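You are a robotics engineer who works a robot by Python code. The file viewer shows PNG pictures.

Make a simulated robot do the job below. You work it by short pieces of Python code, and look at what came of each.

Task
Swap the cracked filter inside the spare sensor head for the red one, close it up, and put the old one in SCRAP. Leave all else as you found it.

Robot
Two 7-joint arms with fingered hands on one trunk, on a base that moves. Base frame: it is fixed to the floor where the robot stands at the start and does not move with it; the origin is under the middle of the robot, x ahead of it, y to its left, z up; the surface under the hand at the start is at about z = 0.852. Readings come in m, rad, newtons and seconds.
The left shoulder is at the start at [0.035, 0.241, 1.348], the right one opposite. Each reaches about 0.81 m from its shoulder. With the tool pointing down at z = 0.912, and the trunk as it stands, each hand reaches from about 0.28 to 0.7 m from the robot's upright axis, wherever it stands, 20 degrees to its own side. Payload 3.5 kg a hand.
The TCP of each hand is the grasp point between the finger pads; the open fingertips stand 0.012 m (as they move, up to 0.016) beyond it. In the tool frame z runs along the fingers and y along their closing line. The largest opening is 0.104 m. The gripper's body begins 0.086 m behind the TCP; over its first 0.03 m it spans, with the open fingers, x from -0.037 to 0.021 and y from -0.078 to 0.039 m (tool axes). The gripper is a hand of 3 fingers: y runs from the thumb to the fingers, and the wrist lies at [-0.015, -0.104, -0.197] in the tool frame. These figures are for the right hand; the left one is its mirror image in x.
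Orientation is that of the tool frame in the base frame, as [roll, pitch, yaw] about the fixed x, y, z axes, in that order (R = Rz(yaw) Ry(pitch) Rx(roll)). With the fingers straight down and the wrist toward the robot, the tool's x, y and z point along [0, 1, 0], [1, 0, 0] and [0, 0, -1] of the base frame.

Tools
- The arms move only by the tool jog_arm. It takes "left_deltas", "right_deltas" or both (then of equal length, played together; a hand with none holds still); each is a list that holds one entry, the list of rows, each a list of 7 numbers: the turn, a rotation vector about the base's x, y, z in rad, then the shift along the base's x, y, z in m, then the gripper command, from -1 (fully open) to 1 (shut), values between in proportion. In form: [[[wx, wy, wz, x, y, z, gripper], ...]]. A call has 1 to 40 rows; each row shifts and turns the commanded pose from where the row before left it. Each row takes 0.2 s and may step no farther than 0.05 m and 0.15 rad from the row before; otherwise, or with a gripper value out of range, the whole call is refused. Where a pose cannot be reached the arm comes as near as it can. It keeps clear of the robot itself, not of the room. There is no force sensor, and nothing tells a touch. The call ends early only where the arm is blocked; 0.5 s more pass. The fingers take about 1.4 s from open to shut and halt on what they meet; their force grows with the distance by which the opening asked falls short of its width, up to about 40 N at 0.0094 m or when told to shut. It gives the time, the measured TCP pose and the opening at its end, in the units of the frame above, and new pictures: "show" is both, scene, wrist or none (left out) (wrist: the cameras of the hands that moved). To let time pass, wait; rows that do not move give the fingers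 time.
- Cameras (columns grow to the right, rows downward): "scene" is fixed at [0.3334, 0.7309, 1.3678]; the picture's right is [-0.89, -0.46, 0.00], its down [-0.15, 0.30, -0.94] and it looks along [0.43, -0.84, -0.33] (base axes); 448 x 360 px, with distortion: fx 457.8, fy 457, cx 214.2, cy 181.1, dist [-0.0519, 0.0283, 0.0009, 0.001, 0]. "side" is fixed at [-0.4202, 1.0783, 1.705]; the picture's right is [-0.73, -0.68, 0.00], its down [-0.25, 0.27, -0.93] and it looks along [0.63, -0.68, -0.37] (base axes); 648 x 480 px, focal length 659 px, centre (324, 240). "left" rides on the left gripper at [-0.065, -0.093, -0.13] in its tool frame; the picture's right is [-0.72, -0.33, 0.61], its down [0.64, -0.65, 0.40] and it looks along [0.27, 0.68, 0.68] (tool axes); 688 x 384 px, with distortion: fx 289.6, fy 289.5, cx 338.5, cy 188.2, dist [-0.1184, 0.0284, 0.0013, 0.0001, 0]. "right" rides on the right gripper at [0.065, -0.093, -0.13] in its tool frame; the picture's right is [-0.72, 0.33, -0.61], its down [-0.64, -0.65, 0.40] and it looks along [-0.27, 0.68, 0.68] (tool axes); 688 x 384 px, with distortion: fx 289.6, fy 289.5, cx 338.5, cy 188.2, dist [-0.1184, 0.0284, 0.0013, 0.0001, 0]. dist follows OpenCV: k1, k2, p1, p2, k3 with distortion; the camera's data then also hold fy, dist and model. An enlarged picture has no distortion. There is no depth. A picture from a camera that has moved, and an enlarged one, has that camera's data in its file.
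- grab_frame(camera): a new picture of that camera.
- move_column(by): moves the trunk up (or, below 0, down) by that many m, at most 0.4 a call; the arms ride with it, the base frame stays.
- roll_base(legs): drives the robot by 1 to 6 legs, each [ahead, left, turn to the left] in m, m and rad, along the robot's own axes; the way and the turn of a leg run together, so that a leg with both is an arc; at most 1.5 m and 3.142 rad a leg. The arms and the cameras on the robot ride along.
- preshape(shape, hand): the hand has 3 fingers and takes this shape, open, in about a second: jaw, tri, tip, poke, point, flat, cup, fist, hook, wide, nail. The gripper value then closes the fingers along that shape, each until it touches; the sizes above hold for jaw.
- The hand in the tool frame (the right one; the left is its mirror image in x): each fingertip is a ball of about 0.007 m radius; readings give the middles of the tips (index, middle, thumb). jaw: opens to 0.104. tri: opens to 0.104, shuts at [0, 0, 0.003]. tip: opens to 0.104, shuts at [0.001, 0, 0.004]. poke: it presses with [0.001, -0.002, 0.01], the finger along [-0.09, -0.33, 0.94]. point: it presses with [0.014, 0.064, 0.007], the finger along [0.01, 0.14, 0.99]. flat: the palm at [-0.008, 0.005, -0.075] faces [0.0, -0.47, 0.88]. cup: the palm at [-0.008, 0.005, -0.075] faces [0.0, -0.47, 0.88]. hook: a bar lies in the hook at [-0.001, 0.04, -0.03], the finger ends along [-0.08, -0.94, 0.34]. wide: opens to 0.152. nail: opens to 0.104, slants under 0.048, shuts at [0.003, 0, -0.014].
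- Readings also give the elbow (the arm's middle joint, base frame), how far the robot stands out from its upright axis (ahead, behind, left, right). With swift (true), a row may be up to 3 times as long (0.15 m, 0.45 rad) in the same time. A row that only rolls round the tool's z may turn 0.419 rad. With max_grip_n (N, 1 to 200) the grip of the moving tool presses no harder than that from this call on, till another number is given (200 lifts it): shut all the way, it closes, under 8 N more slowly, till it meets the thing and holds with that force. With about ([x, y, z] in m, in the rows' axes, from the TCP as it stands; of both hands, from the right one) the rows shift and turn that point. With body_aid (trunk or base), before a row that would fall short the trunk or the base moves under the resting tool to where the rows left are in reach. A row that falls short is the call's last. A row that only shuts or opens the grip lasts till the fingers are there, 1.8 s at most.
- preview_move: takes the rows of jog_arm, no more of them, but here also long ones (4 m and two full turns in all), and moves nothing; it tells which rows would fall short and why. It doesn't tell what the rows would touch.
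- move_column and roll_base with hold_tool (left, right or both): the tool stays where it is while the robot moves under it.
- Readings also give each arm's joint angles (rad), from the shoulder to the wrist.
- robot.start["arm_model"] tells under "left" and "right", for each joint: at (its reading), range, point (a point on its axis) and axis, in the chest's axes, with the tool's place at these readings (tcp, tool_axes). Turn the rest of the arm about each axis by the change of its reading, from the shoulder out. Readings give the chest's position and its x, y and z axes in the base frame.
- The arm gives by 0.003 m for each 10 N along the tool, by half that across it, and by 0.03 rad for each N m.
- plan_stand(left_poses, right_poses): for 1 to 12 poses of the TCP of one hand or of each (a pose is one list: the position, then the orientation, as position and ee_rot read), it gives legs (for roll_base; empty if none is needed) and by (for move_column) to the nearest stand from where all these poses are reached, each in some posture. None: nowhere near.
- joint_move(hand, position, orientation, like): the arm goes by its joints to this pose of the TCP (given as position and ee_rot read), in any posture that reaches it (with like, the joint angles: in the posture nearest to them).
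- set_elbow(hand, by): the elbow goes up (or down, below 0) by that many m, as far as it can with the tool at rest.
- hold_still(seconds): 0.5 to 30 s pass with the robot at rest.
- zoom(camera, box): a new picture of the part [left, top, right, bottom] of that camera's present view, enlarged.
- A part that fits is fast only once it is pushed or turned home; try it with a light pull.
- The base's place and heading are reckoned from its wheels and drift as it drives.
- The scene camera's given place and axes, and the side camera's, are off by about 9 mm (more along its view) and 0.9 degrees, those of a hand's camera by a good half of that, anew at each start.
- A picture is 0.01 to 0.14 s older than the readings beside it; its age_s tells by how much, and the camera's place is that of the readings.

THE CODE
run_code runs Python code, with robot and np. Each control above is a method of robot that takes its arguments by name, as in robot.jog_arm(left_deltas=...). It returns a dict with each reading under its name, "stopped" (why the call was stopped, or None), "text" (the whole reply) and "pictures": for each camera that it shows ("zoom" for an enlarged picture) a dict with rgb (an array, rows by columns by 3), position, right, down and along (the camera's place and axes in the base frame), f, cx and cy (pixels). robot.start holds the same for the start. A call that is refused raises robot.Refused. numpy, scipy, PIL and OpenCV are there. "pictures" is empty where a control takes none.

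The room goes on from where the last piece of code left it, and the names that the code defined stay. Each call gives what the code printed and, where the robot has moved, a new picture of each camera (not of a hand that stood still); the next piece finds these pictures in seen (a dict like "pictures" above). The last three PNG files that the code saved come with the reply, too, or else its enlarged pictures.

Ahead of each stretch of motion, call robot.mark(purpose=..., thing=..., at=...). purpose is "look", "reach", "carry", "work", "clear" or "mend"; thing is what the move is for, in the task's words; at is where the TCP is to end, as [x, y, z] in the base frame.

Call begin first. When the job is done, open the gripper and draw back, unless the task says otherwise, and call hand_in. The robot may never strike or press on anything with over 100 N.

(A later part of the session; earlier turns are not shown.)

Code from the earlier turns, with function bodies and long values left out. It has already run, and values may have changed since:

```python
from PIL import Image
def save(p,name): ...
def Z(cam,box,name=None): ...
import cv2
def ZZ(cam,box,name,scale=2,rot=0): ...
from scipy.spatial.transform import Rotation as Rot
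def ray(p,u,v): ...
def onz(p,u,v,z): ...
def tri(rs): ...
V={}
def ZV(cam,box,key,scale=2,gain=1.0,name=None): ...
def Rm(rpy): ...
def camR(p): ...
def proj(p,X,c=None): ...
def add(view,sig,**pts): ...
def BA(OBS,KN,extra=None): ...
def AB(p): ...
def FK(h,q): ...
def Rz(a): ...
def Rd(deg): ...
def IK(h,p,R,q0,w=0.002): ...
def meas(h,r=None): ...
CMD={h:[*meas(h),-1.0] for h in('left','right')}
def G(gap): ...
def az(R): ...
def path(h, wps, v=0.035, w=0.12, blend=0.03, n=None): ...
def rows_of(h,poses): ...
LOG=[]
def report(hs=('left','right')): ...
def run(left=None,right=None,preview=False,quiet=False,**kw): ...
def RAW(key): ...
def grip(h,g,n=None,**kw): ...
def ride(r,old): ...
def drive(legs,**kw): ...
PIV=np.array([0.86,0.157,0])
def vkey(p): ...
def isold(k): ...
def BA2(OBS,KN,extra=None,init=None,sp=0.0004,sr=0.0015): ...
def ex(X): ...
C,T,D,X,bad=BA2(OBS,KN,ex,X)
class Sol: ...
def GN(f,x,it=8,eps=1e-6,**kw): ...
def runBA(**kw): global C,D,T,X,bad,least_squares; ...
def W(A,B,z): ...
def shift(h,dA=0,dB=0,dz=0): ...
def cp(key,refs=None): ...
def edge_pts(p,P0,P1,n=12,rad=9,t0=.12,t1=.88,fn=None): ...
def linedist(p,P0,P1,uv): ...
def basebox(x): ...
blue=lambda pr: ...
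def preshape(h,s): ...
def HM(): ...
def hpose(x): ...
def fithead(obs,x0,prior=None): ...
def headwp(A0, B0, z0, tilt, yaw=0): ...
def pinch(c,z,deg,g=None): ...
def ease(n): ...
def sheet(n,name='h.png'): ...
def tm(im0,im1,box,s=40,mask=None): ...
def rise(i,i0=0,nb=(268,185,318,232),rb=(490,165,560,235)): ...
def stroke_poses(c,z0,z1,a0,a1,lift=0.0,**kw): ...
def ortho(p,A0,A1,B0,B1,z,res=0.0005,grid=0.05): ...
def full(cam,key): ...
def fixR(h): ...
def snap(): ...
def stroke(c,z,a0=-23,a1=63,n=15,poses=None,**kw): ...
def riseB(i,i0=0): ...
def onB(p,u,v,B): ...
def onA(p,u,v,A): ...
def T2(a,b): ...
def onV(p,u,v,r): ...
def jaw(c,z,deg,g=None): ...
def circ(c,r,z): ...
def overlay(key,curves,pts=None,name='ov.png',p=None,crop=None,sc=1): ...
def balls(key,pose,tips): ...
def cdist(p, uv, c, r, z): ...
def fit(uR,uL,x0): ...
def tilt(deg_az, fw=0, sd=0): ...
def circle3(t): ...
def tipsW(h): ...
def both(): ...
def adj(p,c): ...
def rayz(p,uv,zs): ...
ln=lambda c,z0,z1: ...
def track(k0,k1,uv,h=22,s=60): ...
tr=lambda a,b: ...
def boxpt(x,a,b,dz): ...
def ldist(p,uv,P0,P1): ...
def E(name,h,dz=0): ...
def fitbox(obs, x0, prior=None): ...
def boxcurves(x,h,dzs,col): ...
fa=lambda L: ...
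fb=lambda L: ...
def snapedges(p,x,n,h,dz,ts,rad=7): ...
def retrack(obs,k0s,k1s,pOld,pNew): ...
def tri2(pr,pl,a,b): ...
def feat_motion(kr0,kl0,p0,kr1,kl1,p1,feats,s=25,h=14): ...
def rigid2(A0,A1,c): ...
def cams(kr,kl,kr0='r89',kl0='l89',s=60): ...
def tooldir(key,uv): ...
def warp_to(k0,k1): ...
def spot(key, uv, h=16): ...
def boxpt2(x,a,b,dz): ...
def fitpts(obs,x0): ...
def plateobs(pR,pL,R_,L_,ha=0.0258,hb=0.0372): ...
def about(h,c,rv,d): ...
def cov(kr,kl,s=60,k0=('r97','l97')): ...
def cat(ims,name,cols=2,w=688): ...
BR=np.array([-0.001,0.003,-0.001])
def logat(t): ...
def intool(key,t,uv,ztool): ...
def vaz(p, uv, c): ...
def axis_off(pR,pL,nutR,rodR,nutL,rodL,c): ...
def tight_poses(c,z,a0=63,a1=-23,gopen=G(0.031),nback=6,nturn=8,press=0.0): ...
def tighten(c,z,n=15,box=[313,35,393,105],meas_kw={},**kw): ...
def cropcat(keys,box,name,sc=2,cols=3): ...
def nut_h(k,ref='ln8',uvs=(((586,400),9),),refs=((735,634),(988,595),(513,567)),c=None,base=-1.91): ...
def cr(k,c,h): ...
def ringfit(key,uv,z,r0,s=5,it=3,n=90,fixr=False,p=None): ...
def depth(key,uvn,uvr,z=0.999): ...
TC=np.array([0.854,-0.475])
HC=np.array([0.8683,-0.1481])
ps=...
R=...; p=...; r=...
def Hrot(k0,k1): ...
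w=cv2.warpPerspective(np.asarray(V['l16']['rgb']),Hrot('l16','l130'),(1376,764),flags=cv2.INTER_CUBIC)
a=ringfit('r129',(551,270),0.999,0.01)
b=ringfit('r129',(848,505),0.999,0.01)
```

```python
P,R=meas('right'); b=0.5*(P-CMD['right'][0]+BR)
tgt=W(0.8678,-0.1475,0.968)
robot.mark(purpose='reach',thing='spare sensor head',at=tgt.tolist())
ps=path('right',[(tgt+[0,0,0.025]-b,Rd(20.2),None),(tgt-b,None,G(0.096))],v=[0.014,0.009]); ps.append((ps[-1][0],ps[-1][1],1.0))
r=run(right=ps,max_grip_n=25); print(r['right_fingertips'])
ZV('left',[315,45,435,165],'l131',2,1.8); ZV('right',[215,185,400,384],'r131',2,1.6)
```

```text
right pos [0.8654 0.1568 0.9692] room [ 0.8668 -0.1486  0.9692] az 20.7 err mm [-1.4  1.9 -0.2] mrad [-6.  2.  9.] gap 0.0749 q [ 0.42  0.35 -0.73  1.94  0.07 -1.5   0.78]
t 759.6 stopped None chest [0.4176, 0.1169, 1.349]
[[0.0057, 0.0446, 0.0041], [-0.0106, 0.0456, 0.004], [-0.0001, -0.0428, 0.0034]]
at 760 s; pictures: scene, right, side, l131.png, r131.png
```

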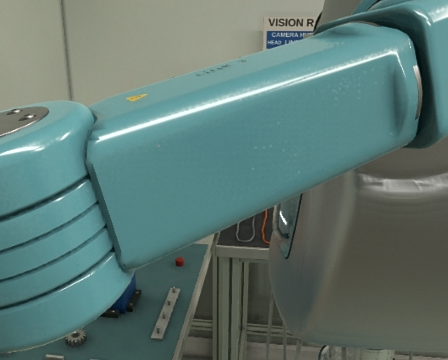

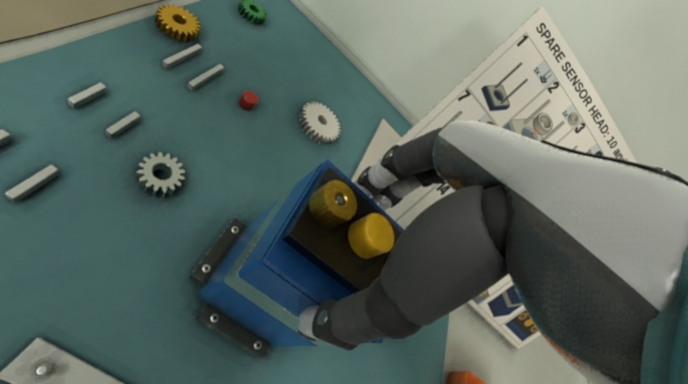

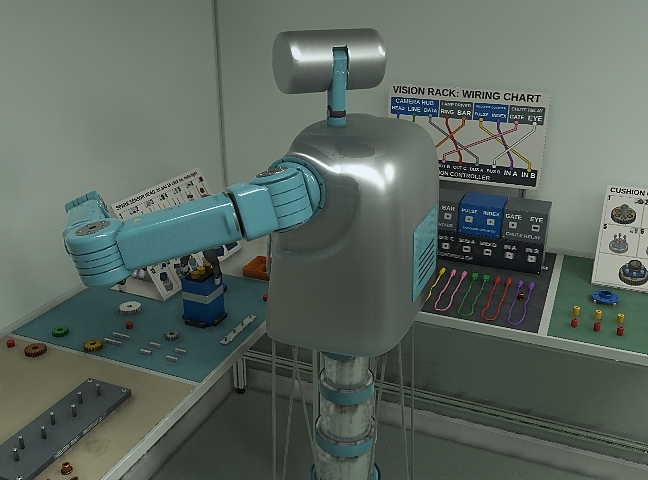

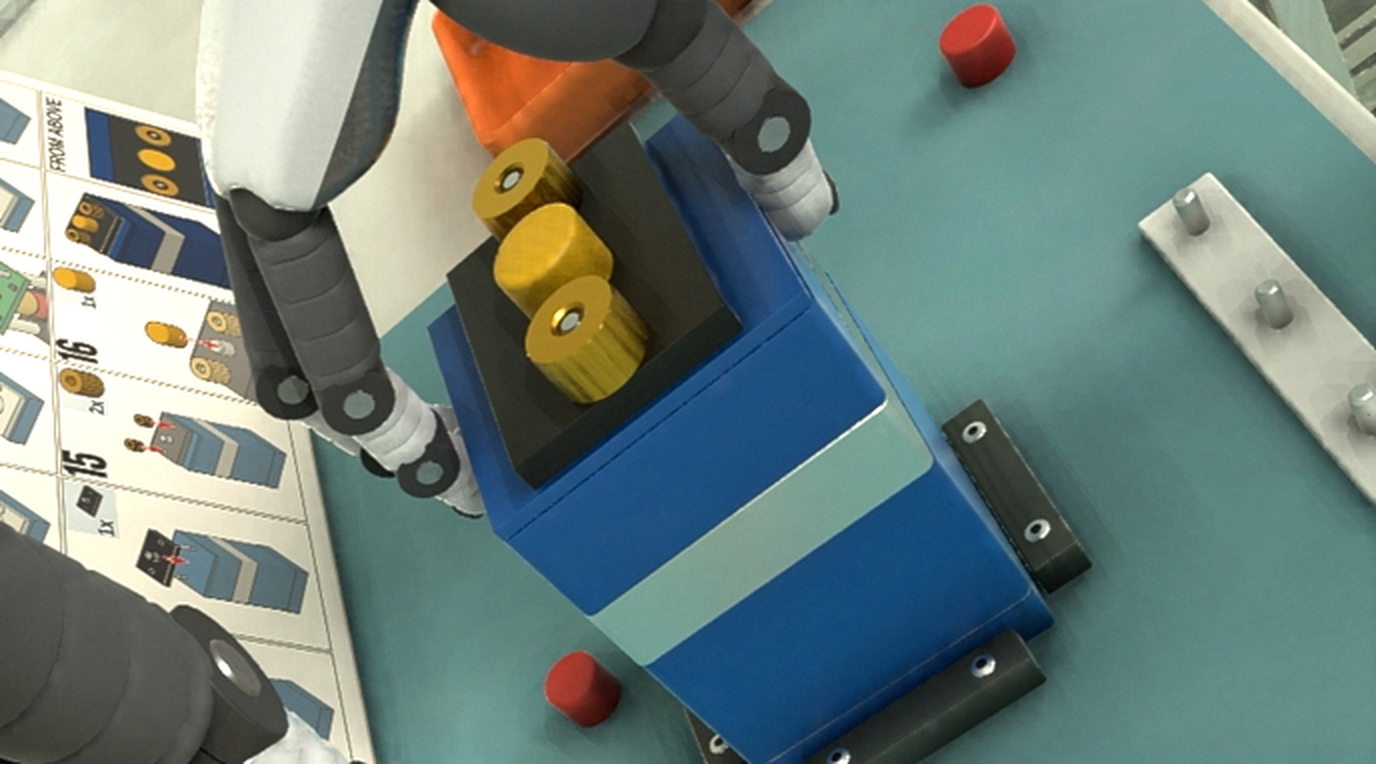

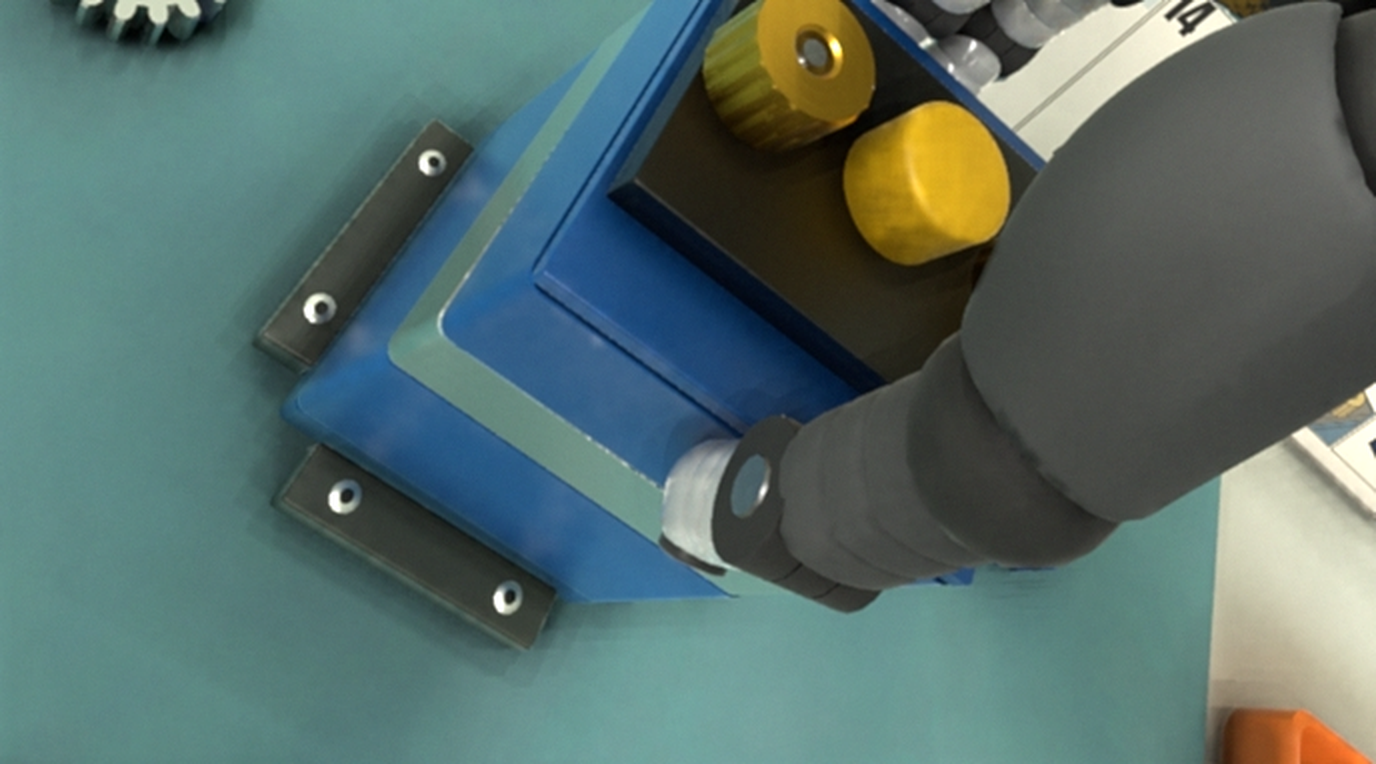

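```python
HOME=np.array([0.4197,-0.3881,0.9675]); HN=Rz(-T[2])@(HOME-PIV-[T[0],T[1],0])+PIV; print(HN,AB(HN))
robot.mark(purpose='carry',thing='spare sensor head',at=HN.tolist())
p=CMD['right'][0]
r=run(right=path('right',[(p+[0,0,0.016],None,None),(p+[0,0,0.06],None,None)],v=[0.005,0.014])); print(r['right_fingertips'])
ZV('left',[315,45,435,165],'l132',2,1.8,name='/tmp/x.png'); ZV('right',[185,185,400,384],'r132',2,1.6)
eul=Rot.from_matrix(Rd(-66.5)).as_euler('xyz')
s=robot.plan_stand(right_poses=[[*HN[:2],z,*eul] for z in (0.9675,1.05)]); print(s['text'])
```

```text
[ 0.4268 -0.3897  0.9675] [ 0.2678 -0.5122  0.9675]
right pos [0.8665 0.1584 1.028 ] room [ 0.8684 -0.1475  1.028 ] az 20.7 err mm [-0.3  3.5 -1.4] mrad [-2. -6.  9.] gap 0.0703 q [ 0.51  0.34 -0.69  2.05  0.14 -1.68  0.75]
t 761.7 stopped None chest [0.4186, 0.1177, 1.3493]
[[0.0046, 0.0441, 0.0046], [-0.0106, 0.0441, 0.0042], [-0.0001, -0.0428, 0.0034]]
legs: []
by: 0.0
at 762 s; pictures: scene, right, side, x.png, r132.png
```

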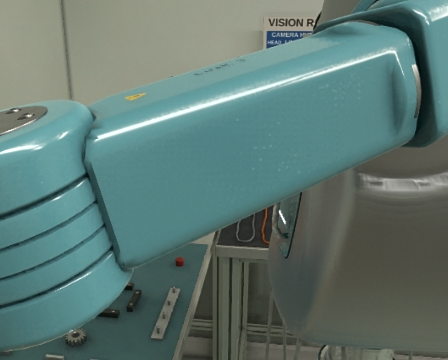

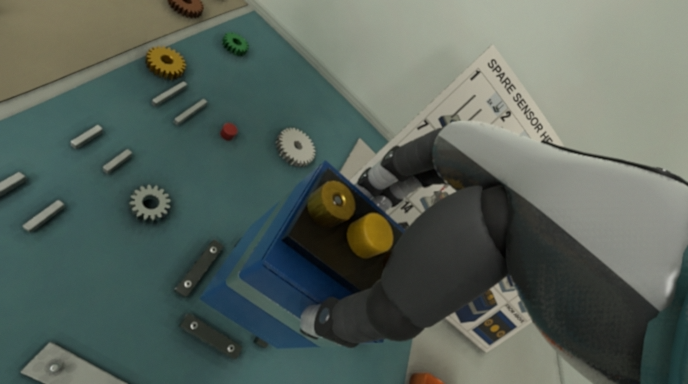

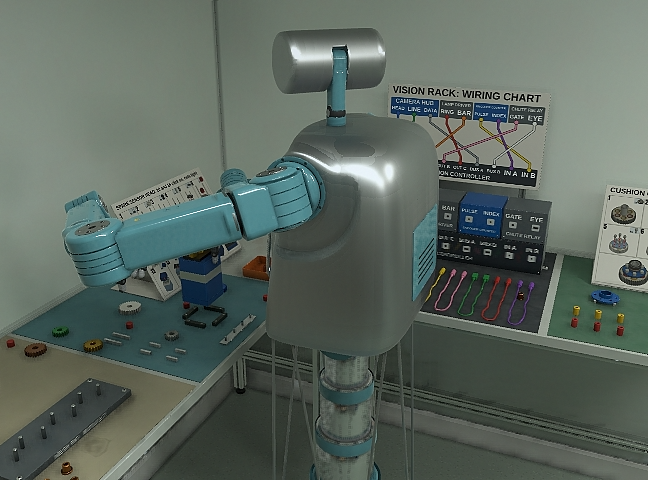

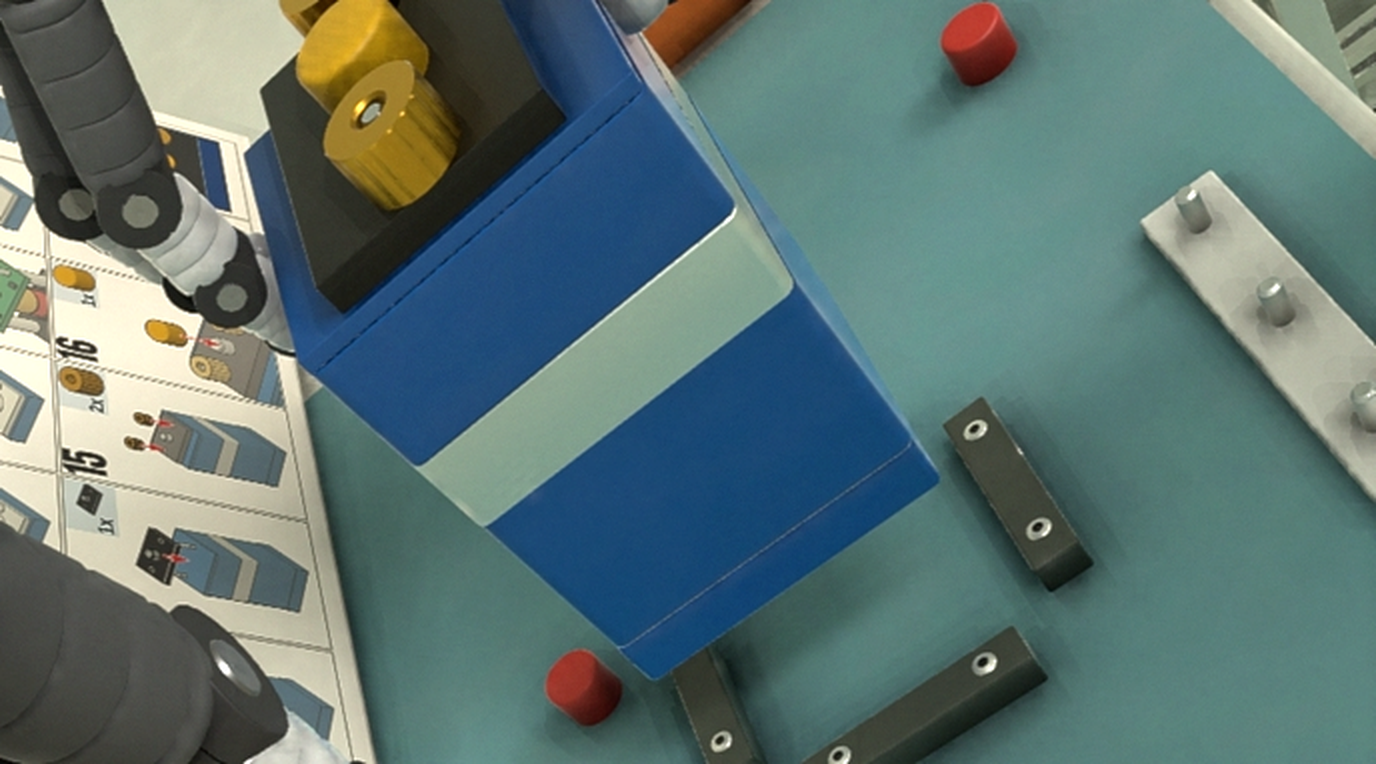

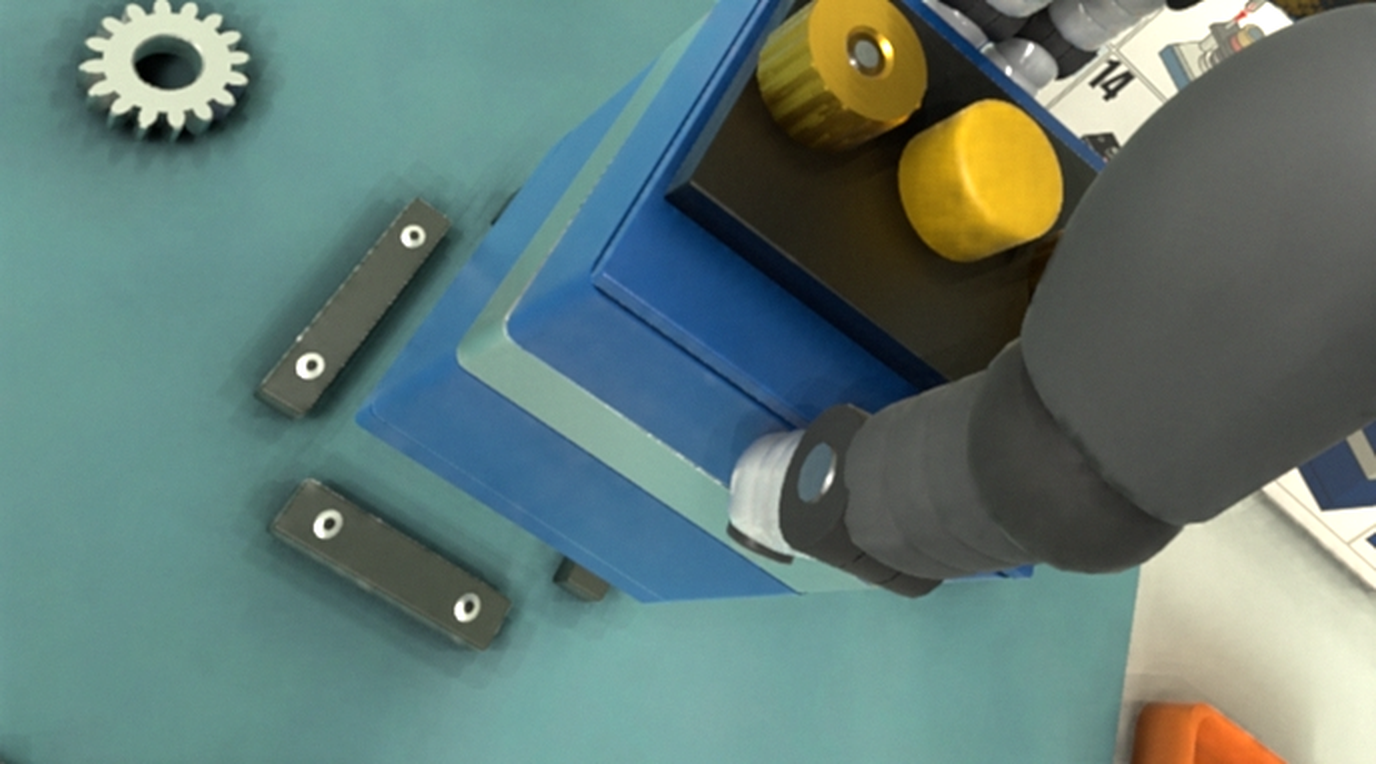

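```python
O=np.array([0.4047,0.1094]); p,R,g=CMD['right']
def arc(p0,p1,a0,a1,O,n=6,bulge=0.0):
    d0=p0[:2]-O; d1=p1[:2]-O; t0=np.arctan2(d0[1],d0[0]); t1=np.arctan2(d1[1],d1[0]); r0=np.linalg.norm(d0); r1=np.linalg.norm(d1); out=[]
    for s in np.linspace(0,1,n+1)[1:]:
        t=t0+(t1-t0)*s; rr=r0+(r1-r0)*s+bulge*np.sin(np.pi*s); out.append((np.r_[O+rr*np.array([np.cos(t),np.sin(t)]),p0[2]+(p1[2]-p0[2])*s],Rd(a0+(a1-a0)*s),None))
    return out
w=arc(p,HN-BR+[0,0,0.06],az(R),-66.5,O,bulge=0.06)
ps=path('right',w+[(HN-BR,None,None)],v=0.03,w=0.1)
r=run(right=ps,preview=True)
print(robot.start['arm_model']['right'])
```

```text
33 rows: right hand would fall short: row 28, 29, 30, 31 (row 28: the arm would meet the robot's body; short by 0.019 m and 0.035 rad; another posture of the arm reaches the last pose; with body_aid the robot looks for a place from which the rows are in reach)
right fingertips at the last pose, as now bent (base frame): [[0.45, -0.428, 0.965], [0.436, -0.435, 0.965], [0.41, -0.351, 0.966]]
{'at': [-0.83671, 0.81734, 0.80634, 2.4953, 0.93323, -1.18508, 0.31119], 'range': [[-1.15192, 2.96706], [-0.40143, 2.56563], [-2.56563, 2.56563], [0.03491, 2.51327], [-2.86234, 2.86234], [-2.00713, 2.00713], [-3.00197, 3.00197]], 'point': [[0.02, -0.1735, 0.0], [0.02, -0.2405, 0.0], [-0.026, -0.3065, -0.0415], [-0.1086, -0.4747, -0.1429], [-0.0159, -0.4732, -0.1305], [0.1583, -0.4193, -0.0796], [0.1932, -0.4193, -0.1221]], 'axis': [[0.0, -1.0, 0.0], [-0.6699, 0.0, 0.7424], [-0.5079, -0.7294, -0.4583], [-0.1088, -0.4735, 0.874], [0.9201, 0.2849, 0.2689], [0.2377, -0.9515, 0.1951], [0.6346, 0.0, -0.7728]], 'slides': [False, False, False, False, False, False, False], 'tcp': [0.2709, -0.4043, -0.2724], 'tool_axes': [[-0.0011, 1.0, -0.0009], [0.9991, 0.0011, 0.0418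], [0.0418, -0.0008, -0.9991]]}
at 762 s; pictures: scene, side
```

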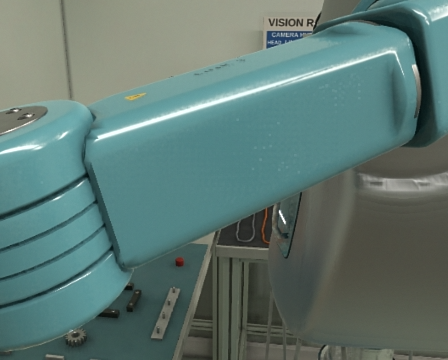

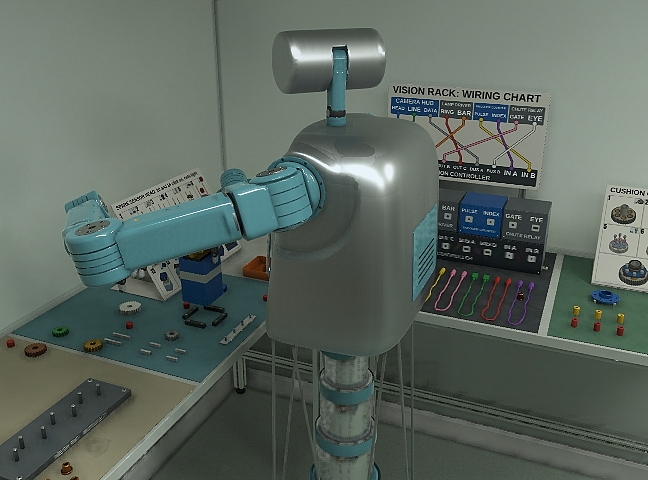

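```python
cat([robot.start['pictures']['scene']['rgb'],robot.start['pictures']['side']['rgb']],'a.png',cols=2)
cat([V[k]['rgb'] for k in ['r1','l1','r5','l5','r7','l7','r8','l8']],'b.png',cols=2)
cat([V[k]['rgb'] for k in ['s1','c1','c2','c3']],'c.png',cols=2)
```

```text
at 762 s; pictures: a.png, b.png, c.png
```

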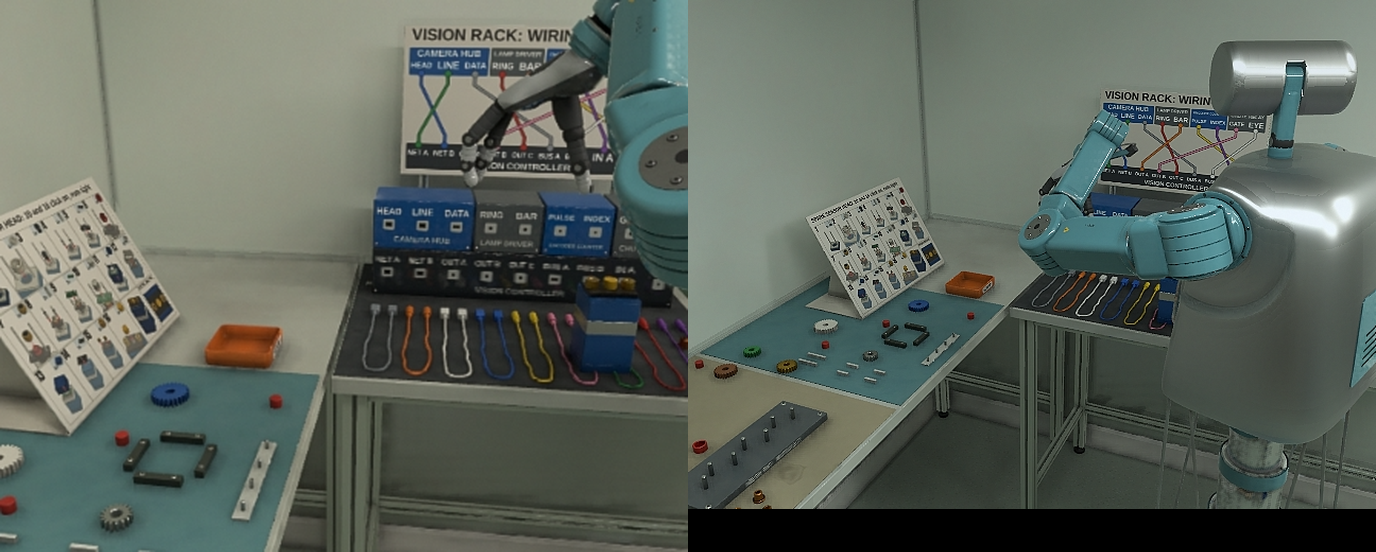

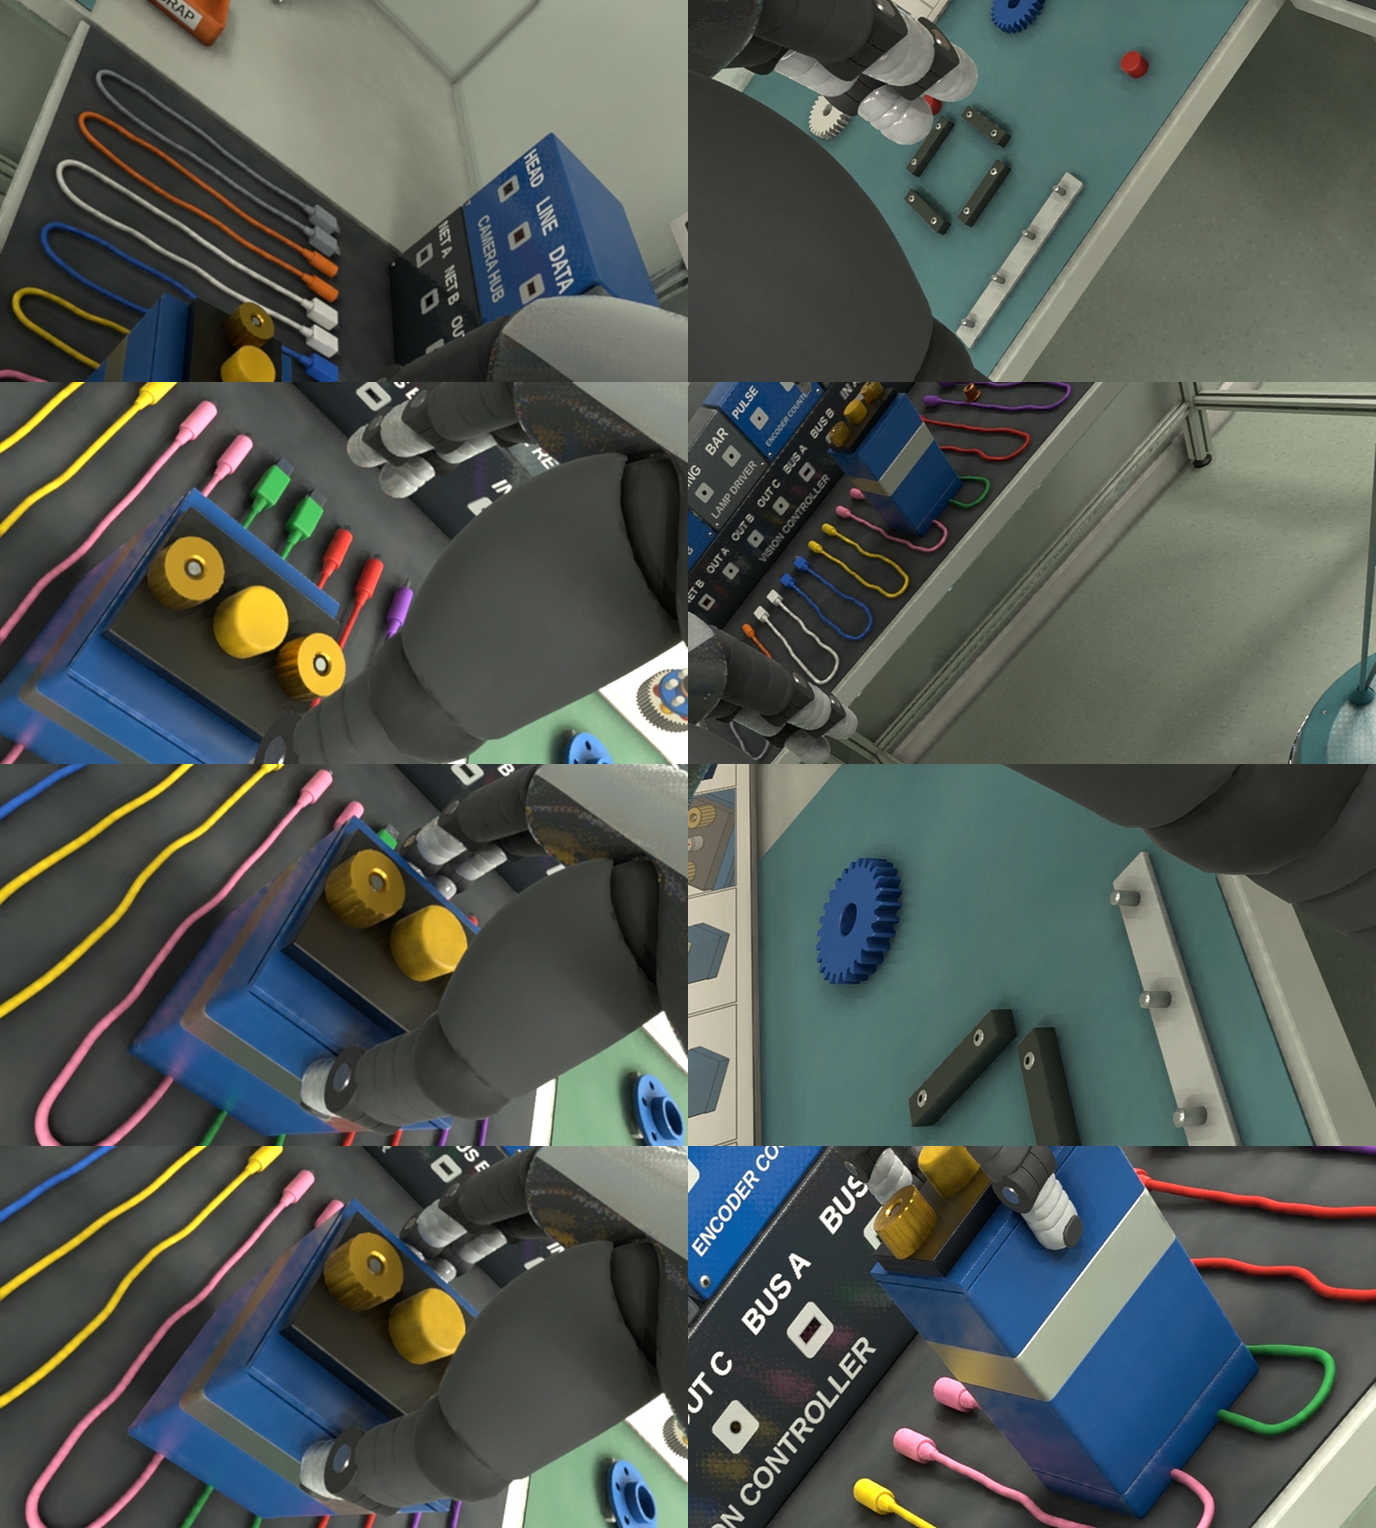

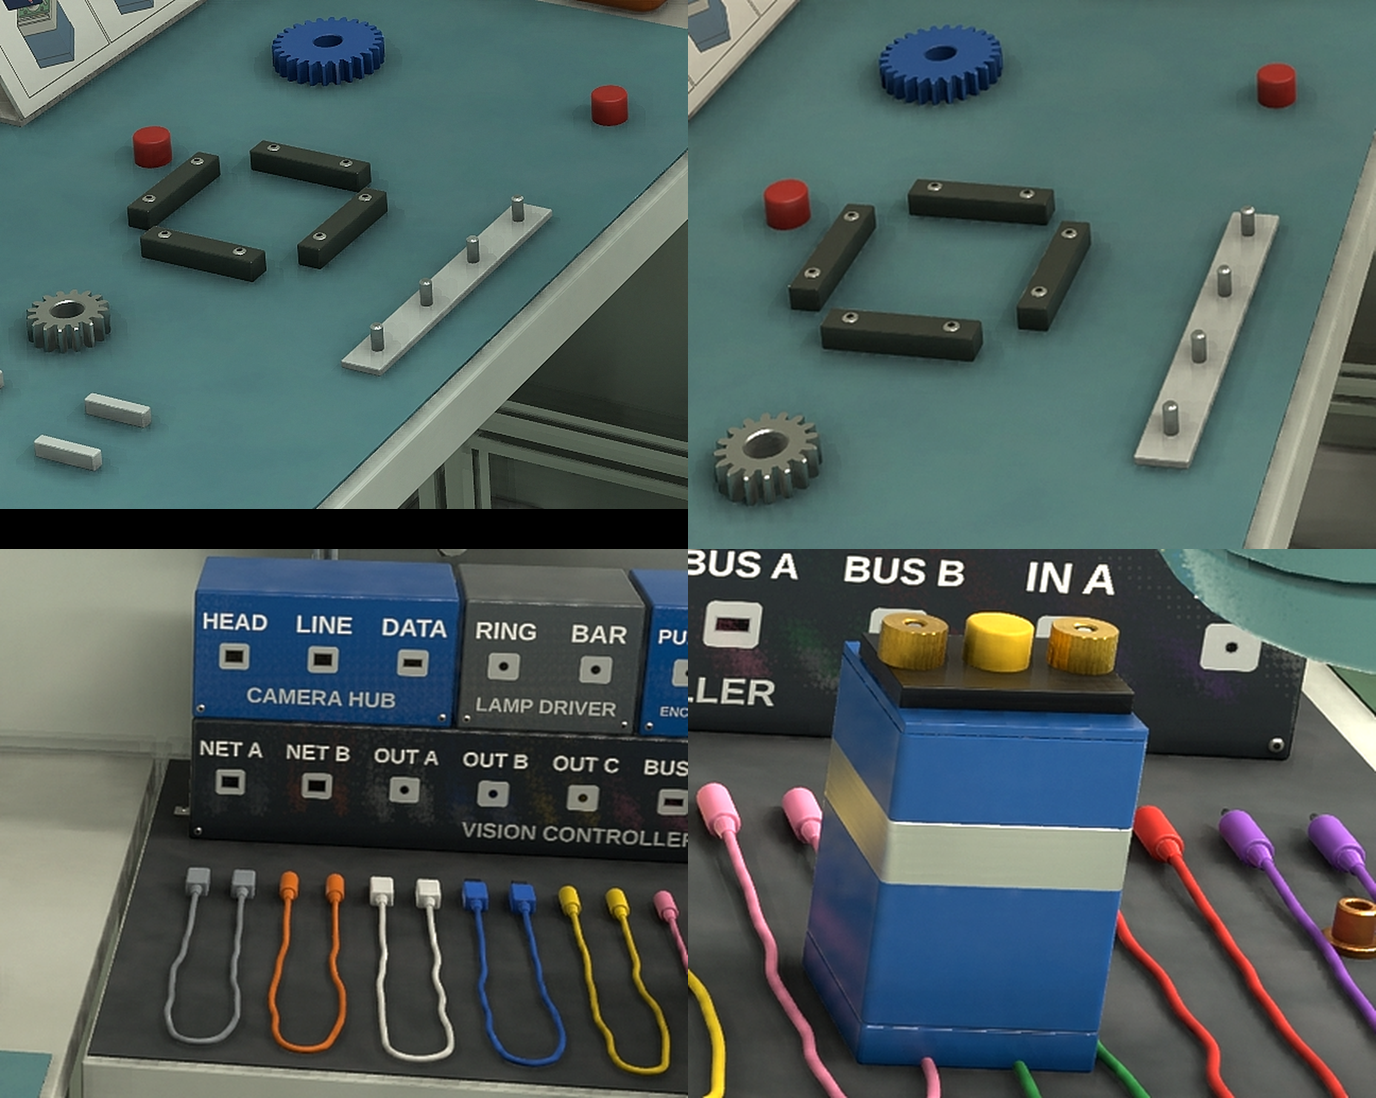

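```python
r=drive([[0,0,-1.58]]); print(r['stopped'],r['right_fingertips'])
ZV('right',[170,130,420,384],'r133',2,1.6); ZV('left',[270,10,450,190],'l133',2,1.8)
```

```text
[0.4022, 0.1148, -1.235]
left pos [ 0.6818 -0.2891  1.0684] room [ 0.5418 -0.5049  1.0684] az -150.4 err mm [ 0.9 -3.7 -1.6] mrad [ 4. -4.  6.] gap 0.0602 q [ 1.34  0.76 -1.44  1.63  1.74 -0.98 -0.65]
right pos [ 0.4417 -0.3516  1.0294] room [ 0.2948 -0.4815  1.0294] az -69.8 err mm [ 0.6 -3.7 -0. ] mrad [-3.  1. 14.] gap 0.0703 q [ 0.5   0.34 -0.69  2.05  0.14 -1.68  0.75]
t 780.0 stopped None chest [0.4074, 0.0974, 1.35]
None [[0.0046, 0.0441, 0.0046], [-0.0106, 0.0441, 0.0042], [-0.0001, -0.0428, 0.0034]]
at 781 s; pictures: scene, right, left, side, r133.png, l133.png
```

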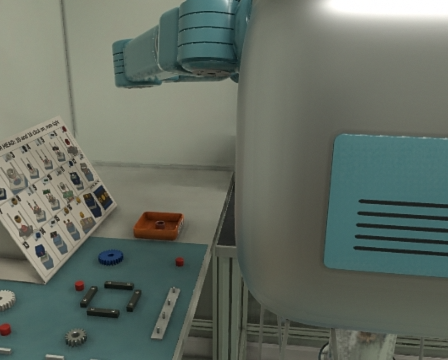

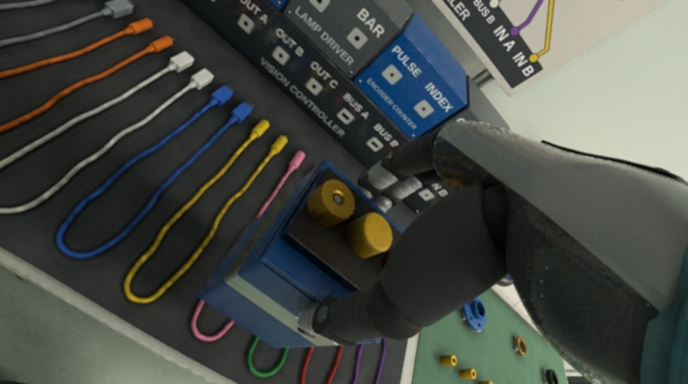

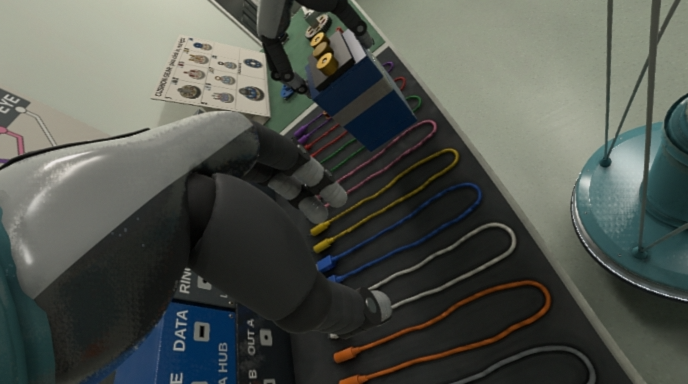

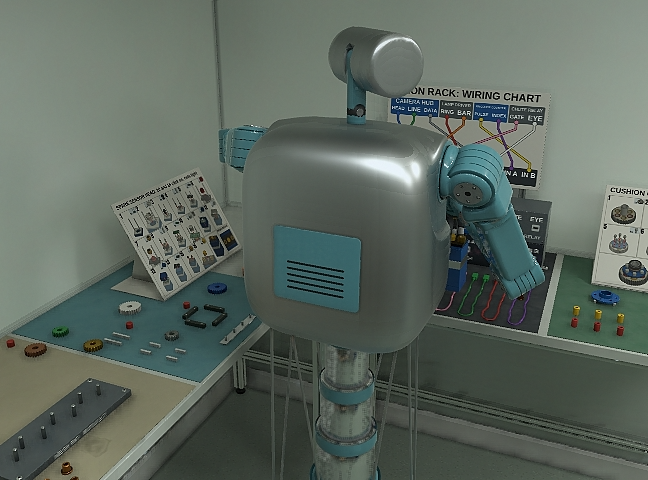

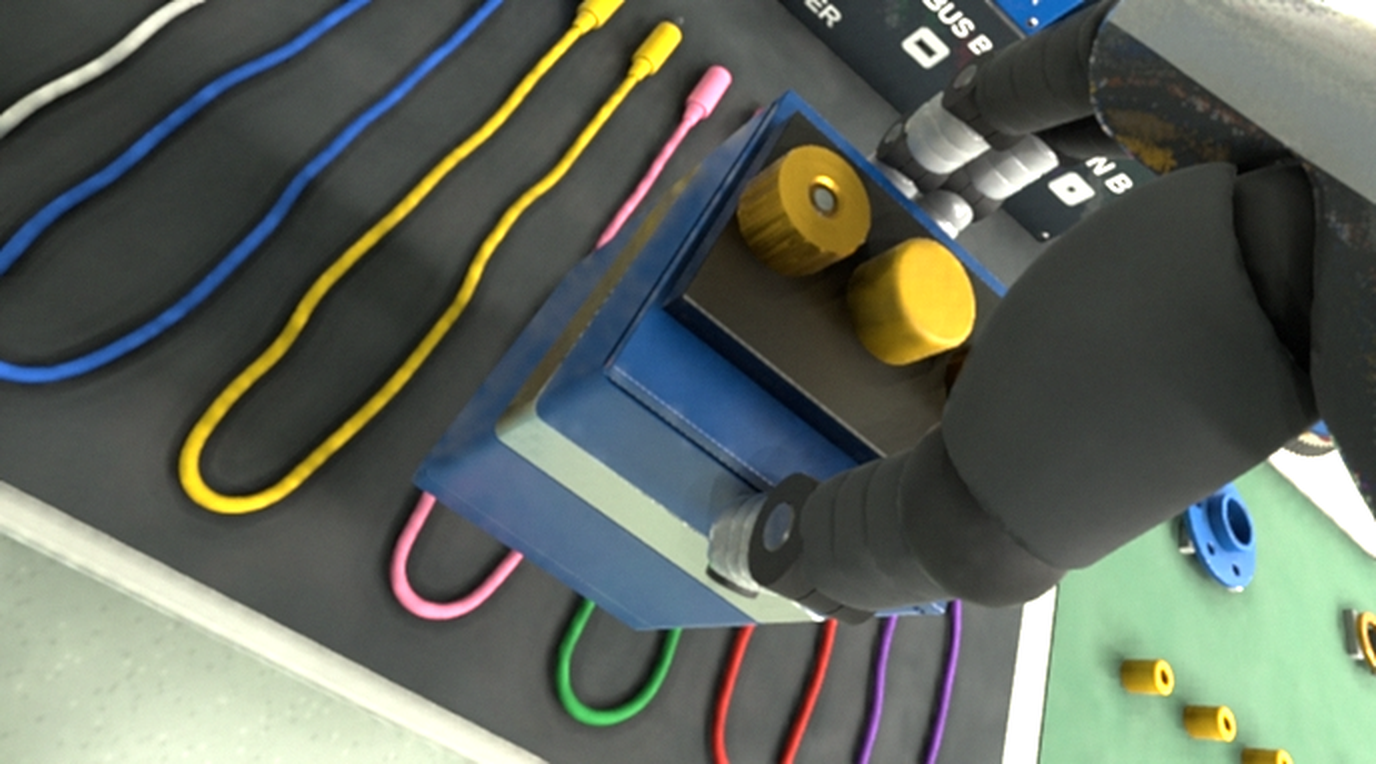

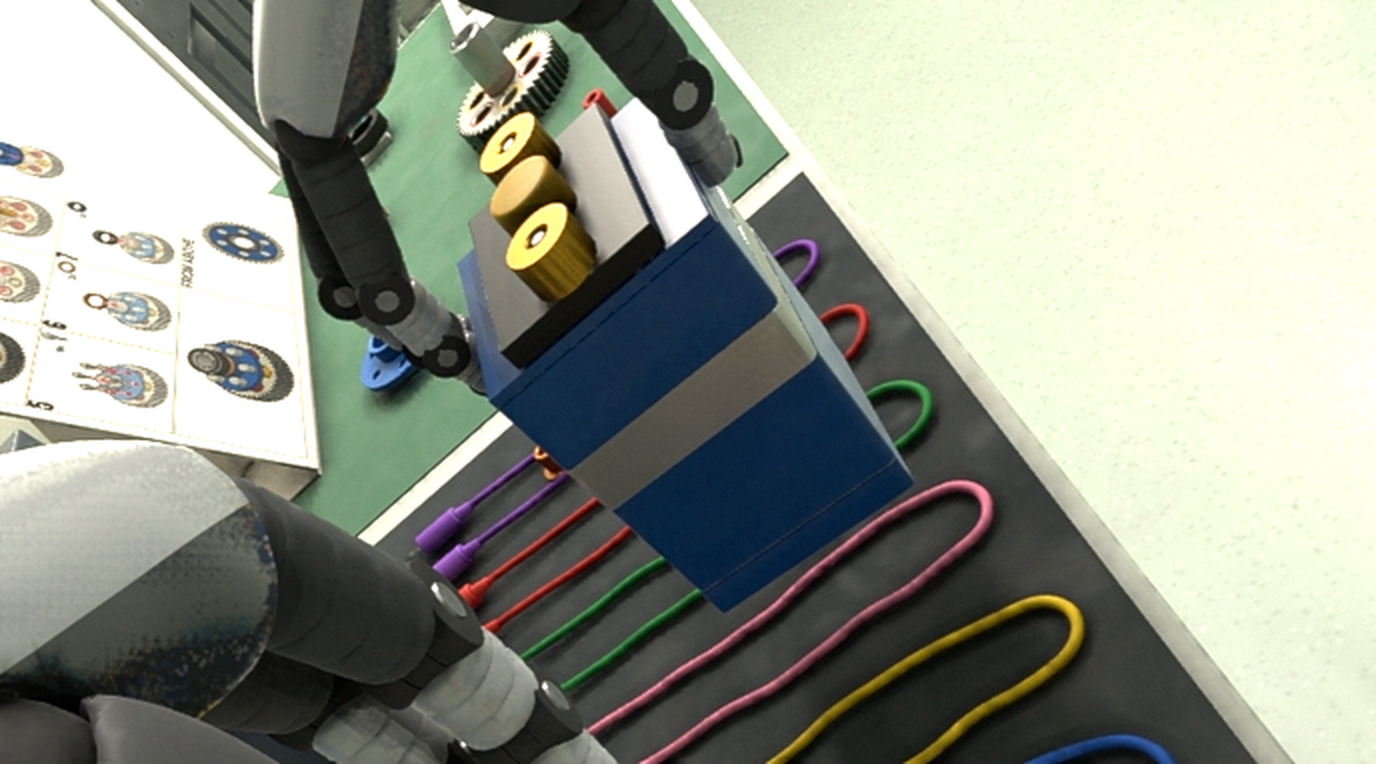

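```python
ZV('right',[230,10,450,190],'r134',2,1.3)
Image.fromarray(V['r7']['rgb']).save('a.png'); Image.fromarray(V['r8']['rgb']).save('b.png')
p=cp('r134')
for n in X:
    if AB(X[n])[1]<-0.6: print(n,AB(X[n]).round(4),proj(p,X[n]).round(0))
```

```text
BAR [ 0.369  -0.7729  1.0029] [774. 160.]
BUSA [ 0.3026 -0.7735  0.9029] [723. 484.]
DATA [ 0.5006 -0.7732  1.0028] [ 453. -196.]
HEAD [ 0.6324 -0.7722  1.0028] [  52. -638.]
LINE [ 0.5663 -0.7729  1.0027] [ 265. -403.]
NETA [ 0.6327 -0.7723  0.9032] [ -25. -250.]
NETB [ 0.5663 -0.7726  0.9028] [154. -74.]
OUTA [ 0.5005 -0.7729  0.9029] [315.  84.]
OUTB [ 0.4347 -0.7733  0.9027] [462. 229.]
OUTC [ 0.3687 -0.7732  0.9032] [598. 361.]
PULSE [ 0.3029 -0.7742  1.0027] [913. 313.]
RING [ 0.4349 -0.7731  1.0027] [621.  -8.]
g1 [ 0.648  -0.6505  0.8594] [-450. -109.]
g2 [ 0.6154 -0.6505  0.8594] [-332.   -9.]
hubc [ 0.6617 -0.7743  1.0519] [   -2. -1036.]
o1 [ 0.5824 -0.6496  0.8596] [-222.   88.]
o2 [ 0.5495 -0.6501  0.8598] [-113.  178.]
w1 [ 0.5164 -0.6506  0.8598] [-10. 264.]
w2 [ 0.4836 -0.6504  0.86  ] [ 85. 346.]
at 781 s; pictures: r134.png, a.png, b.png
```

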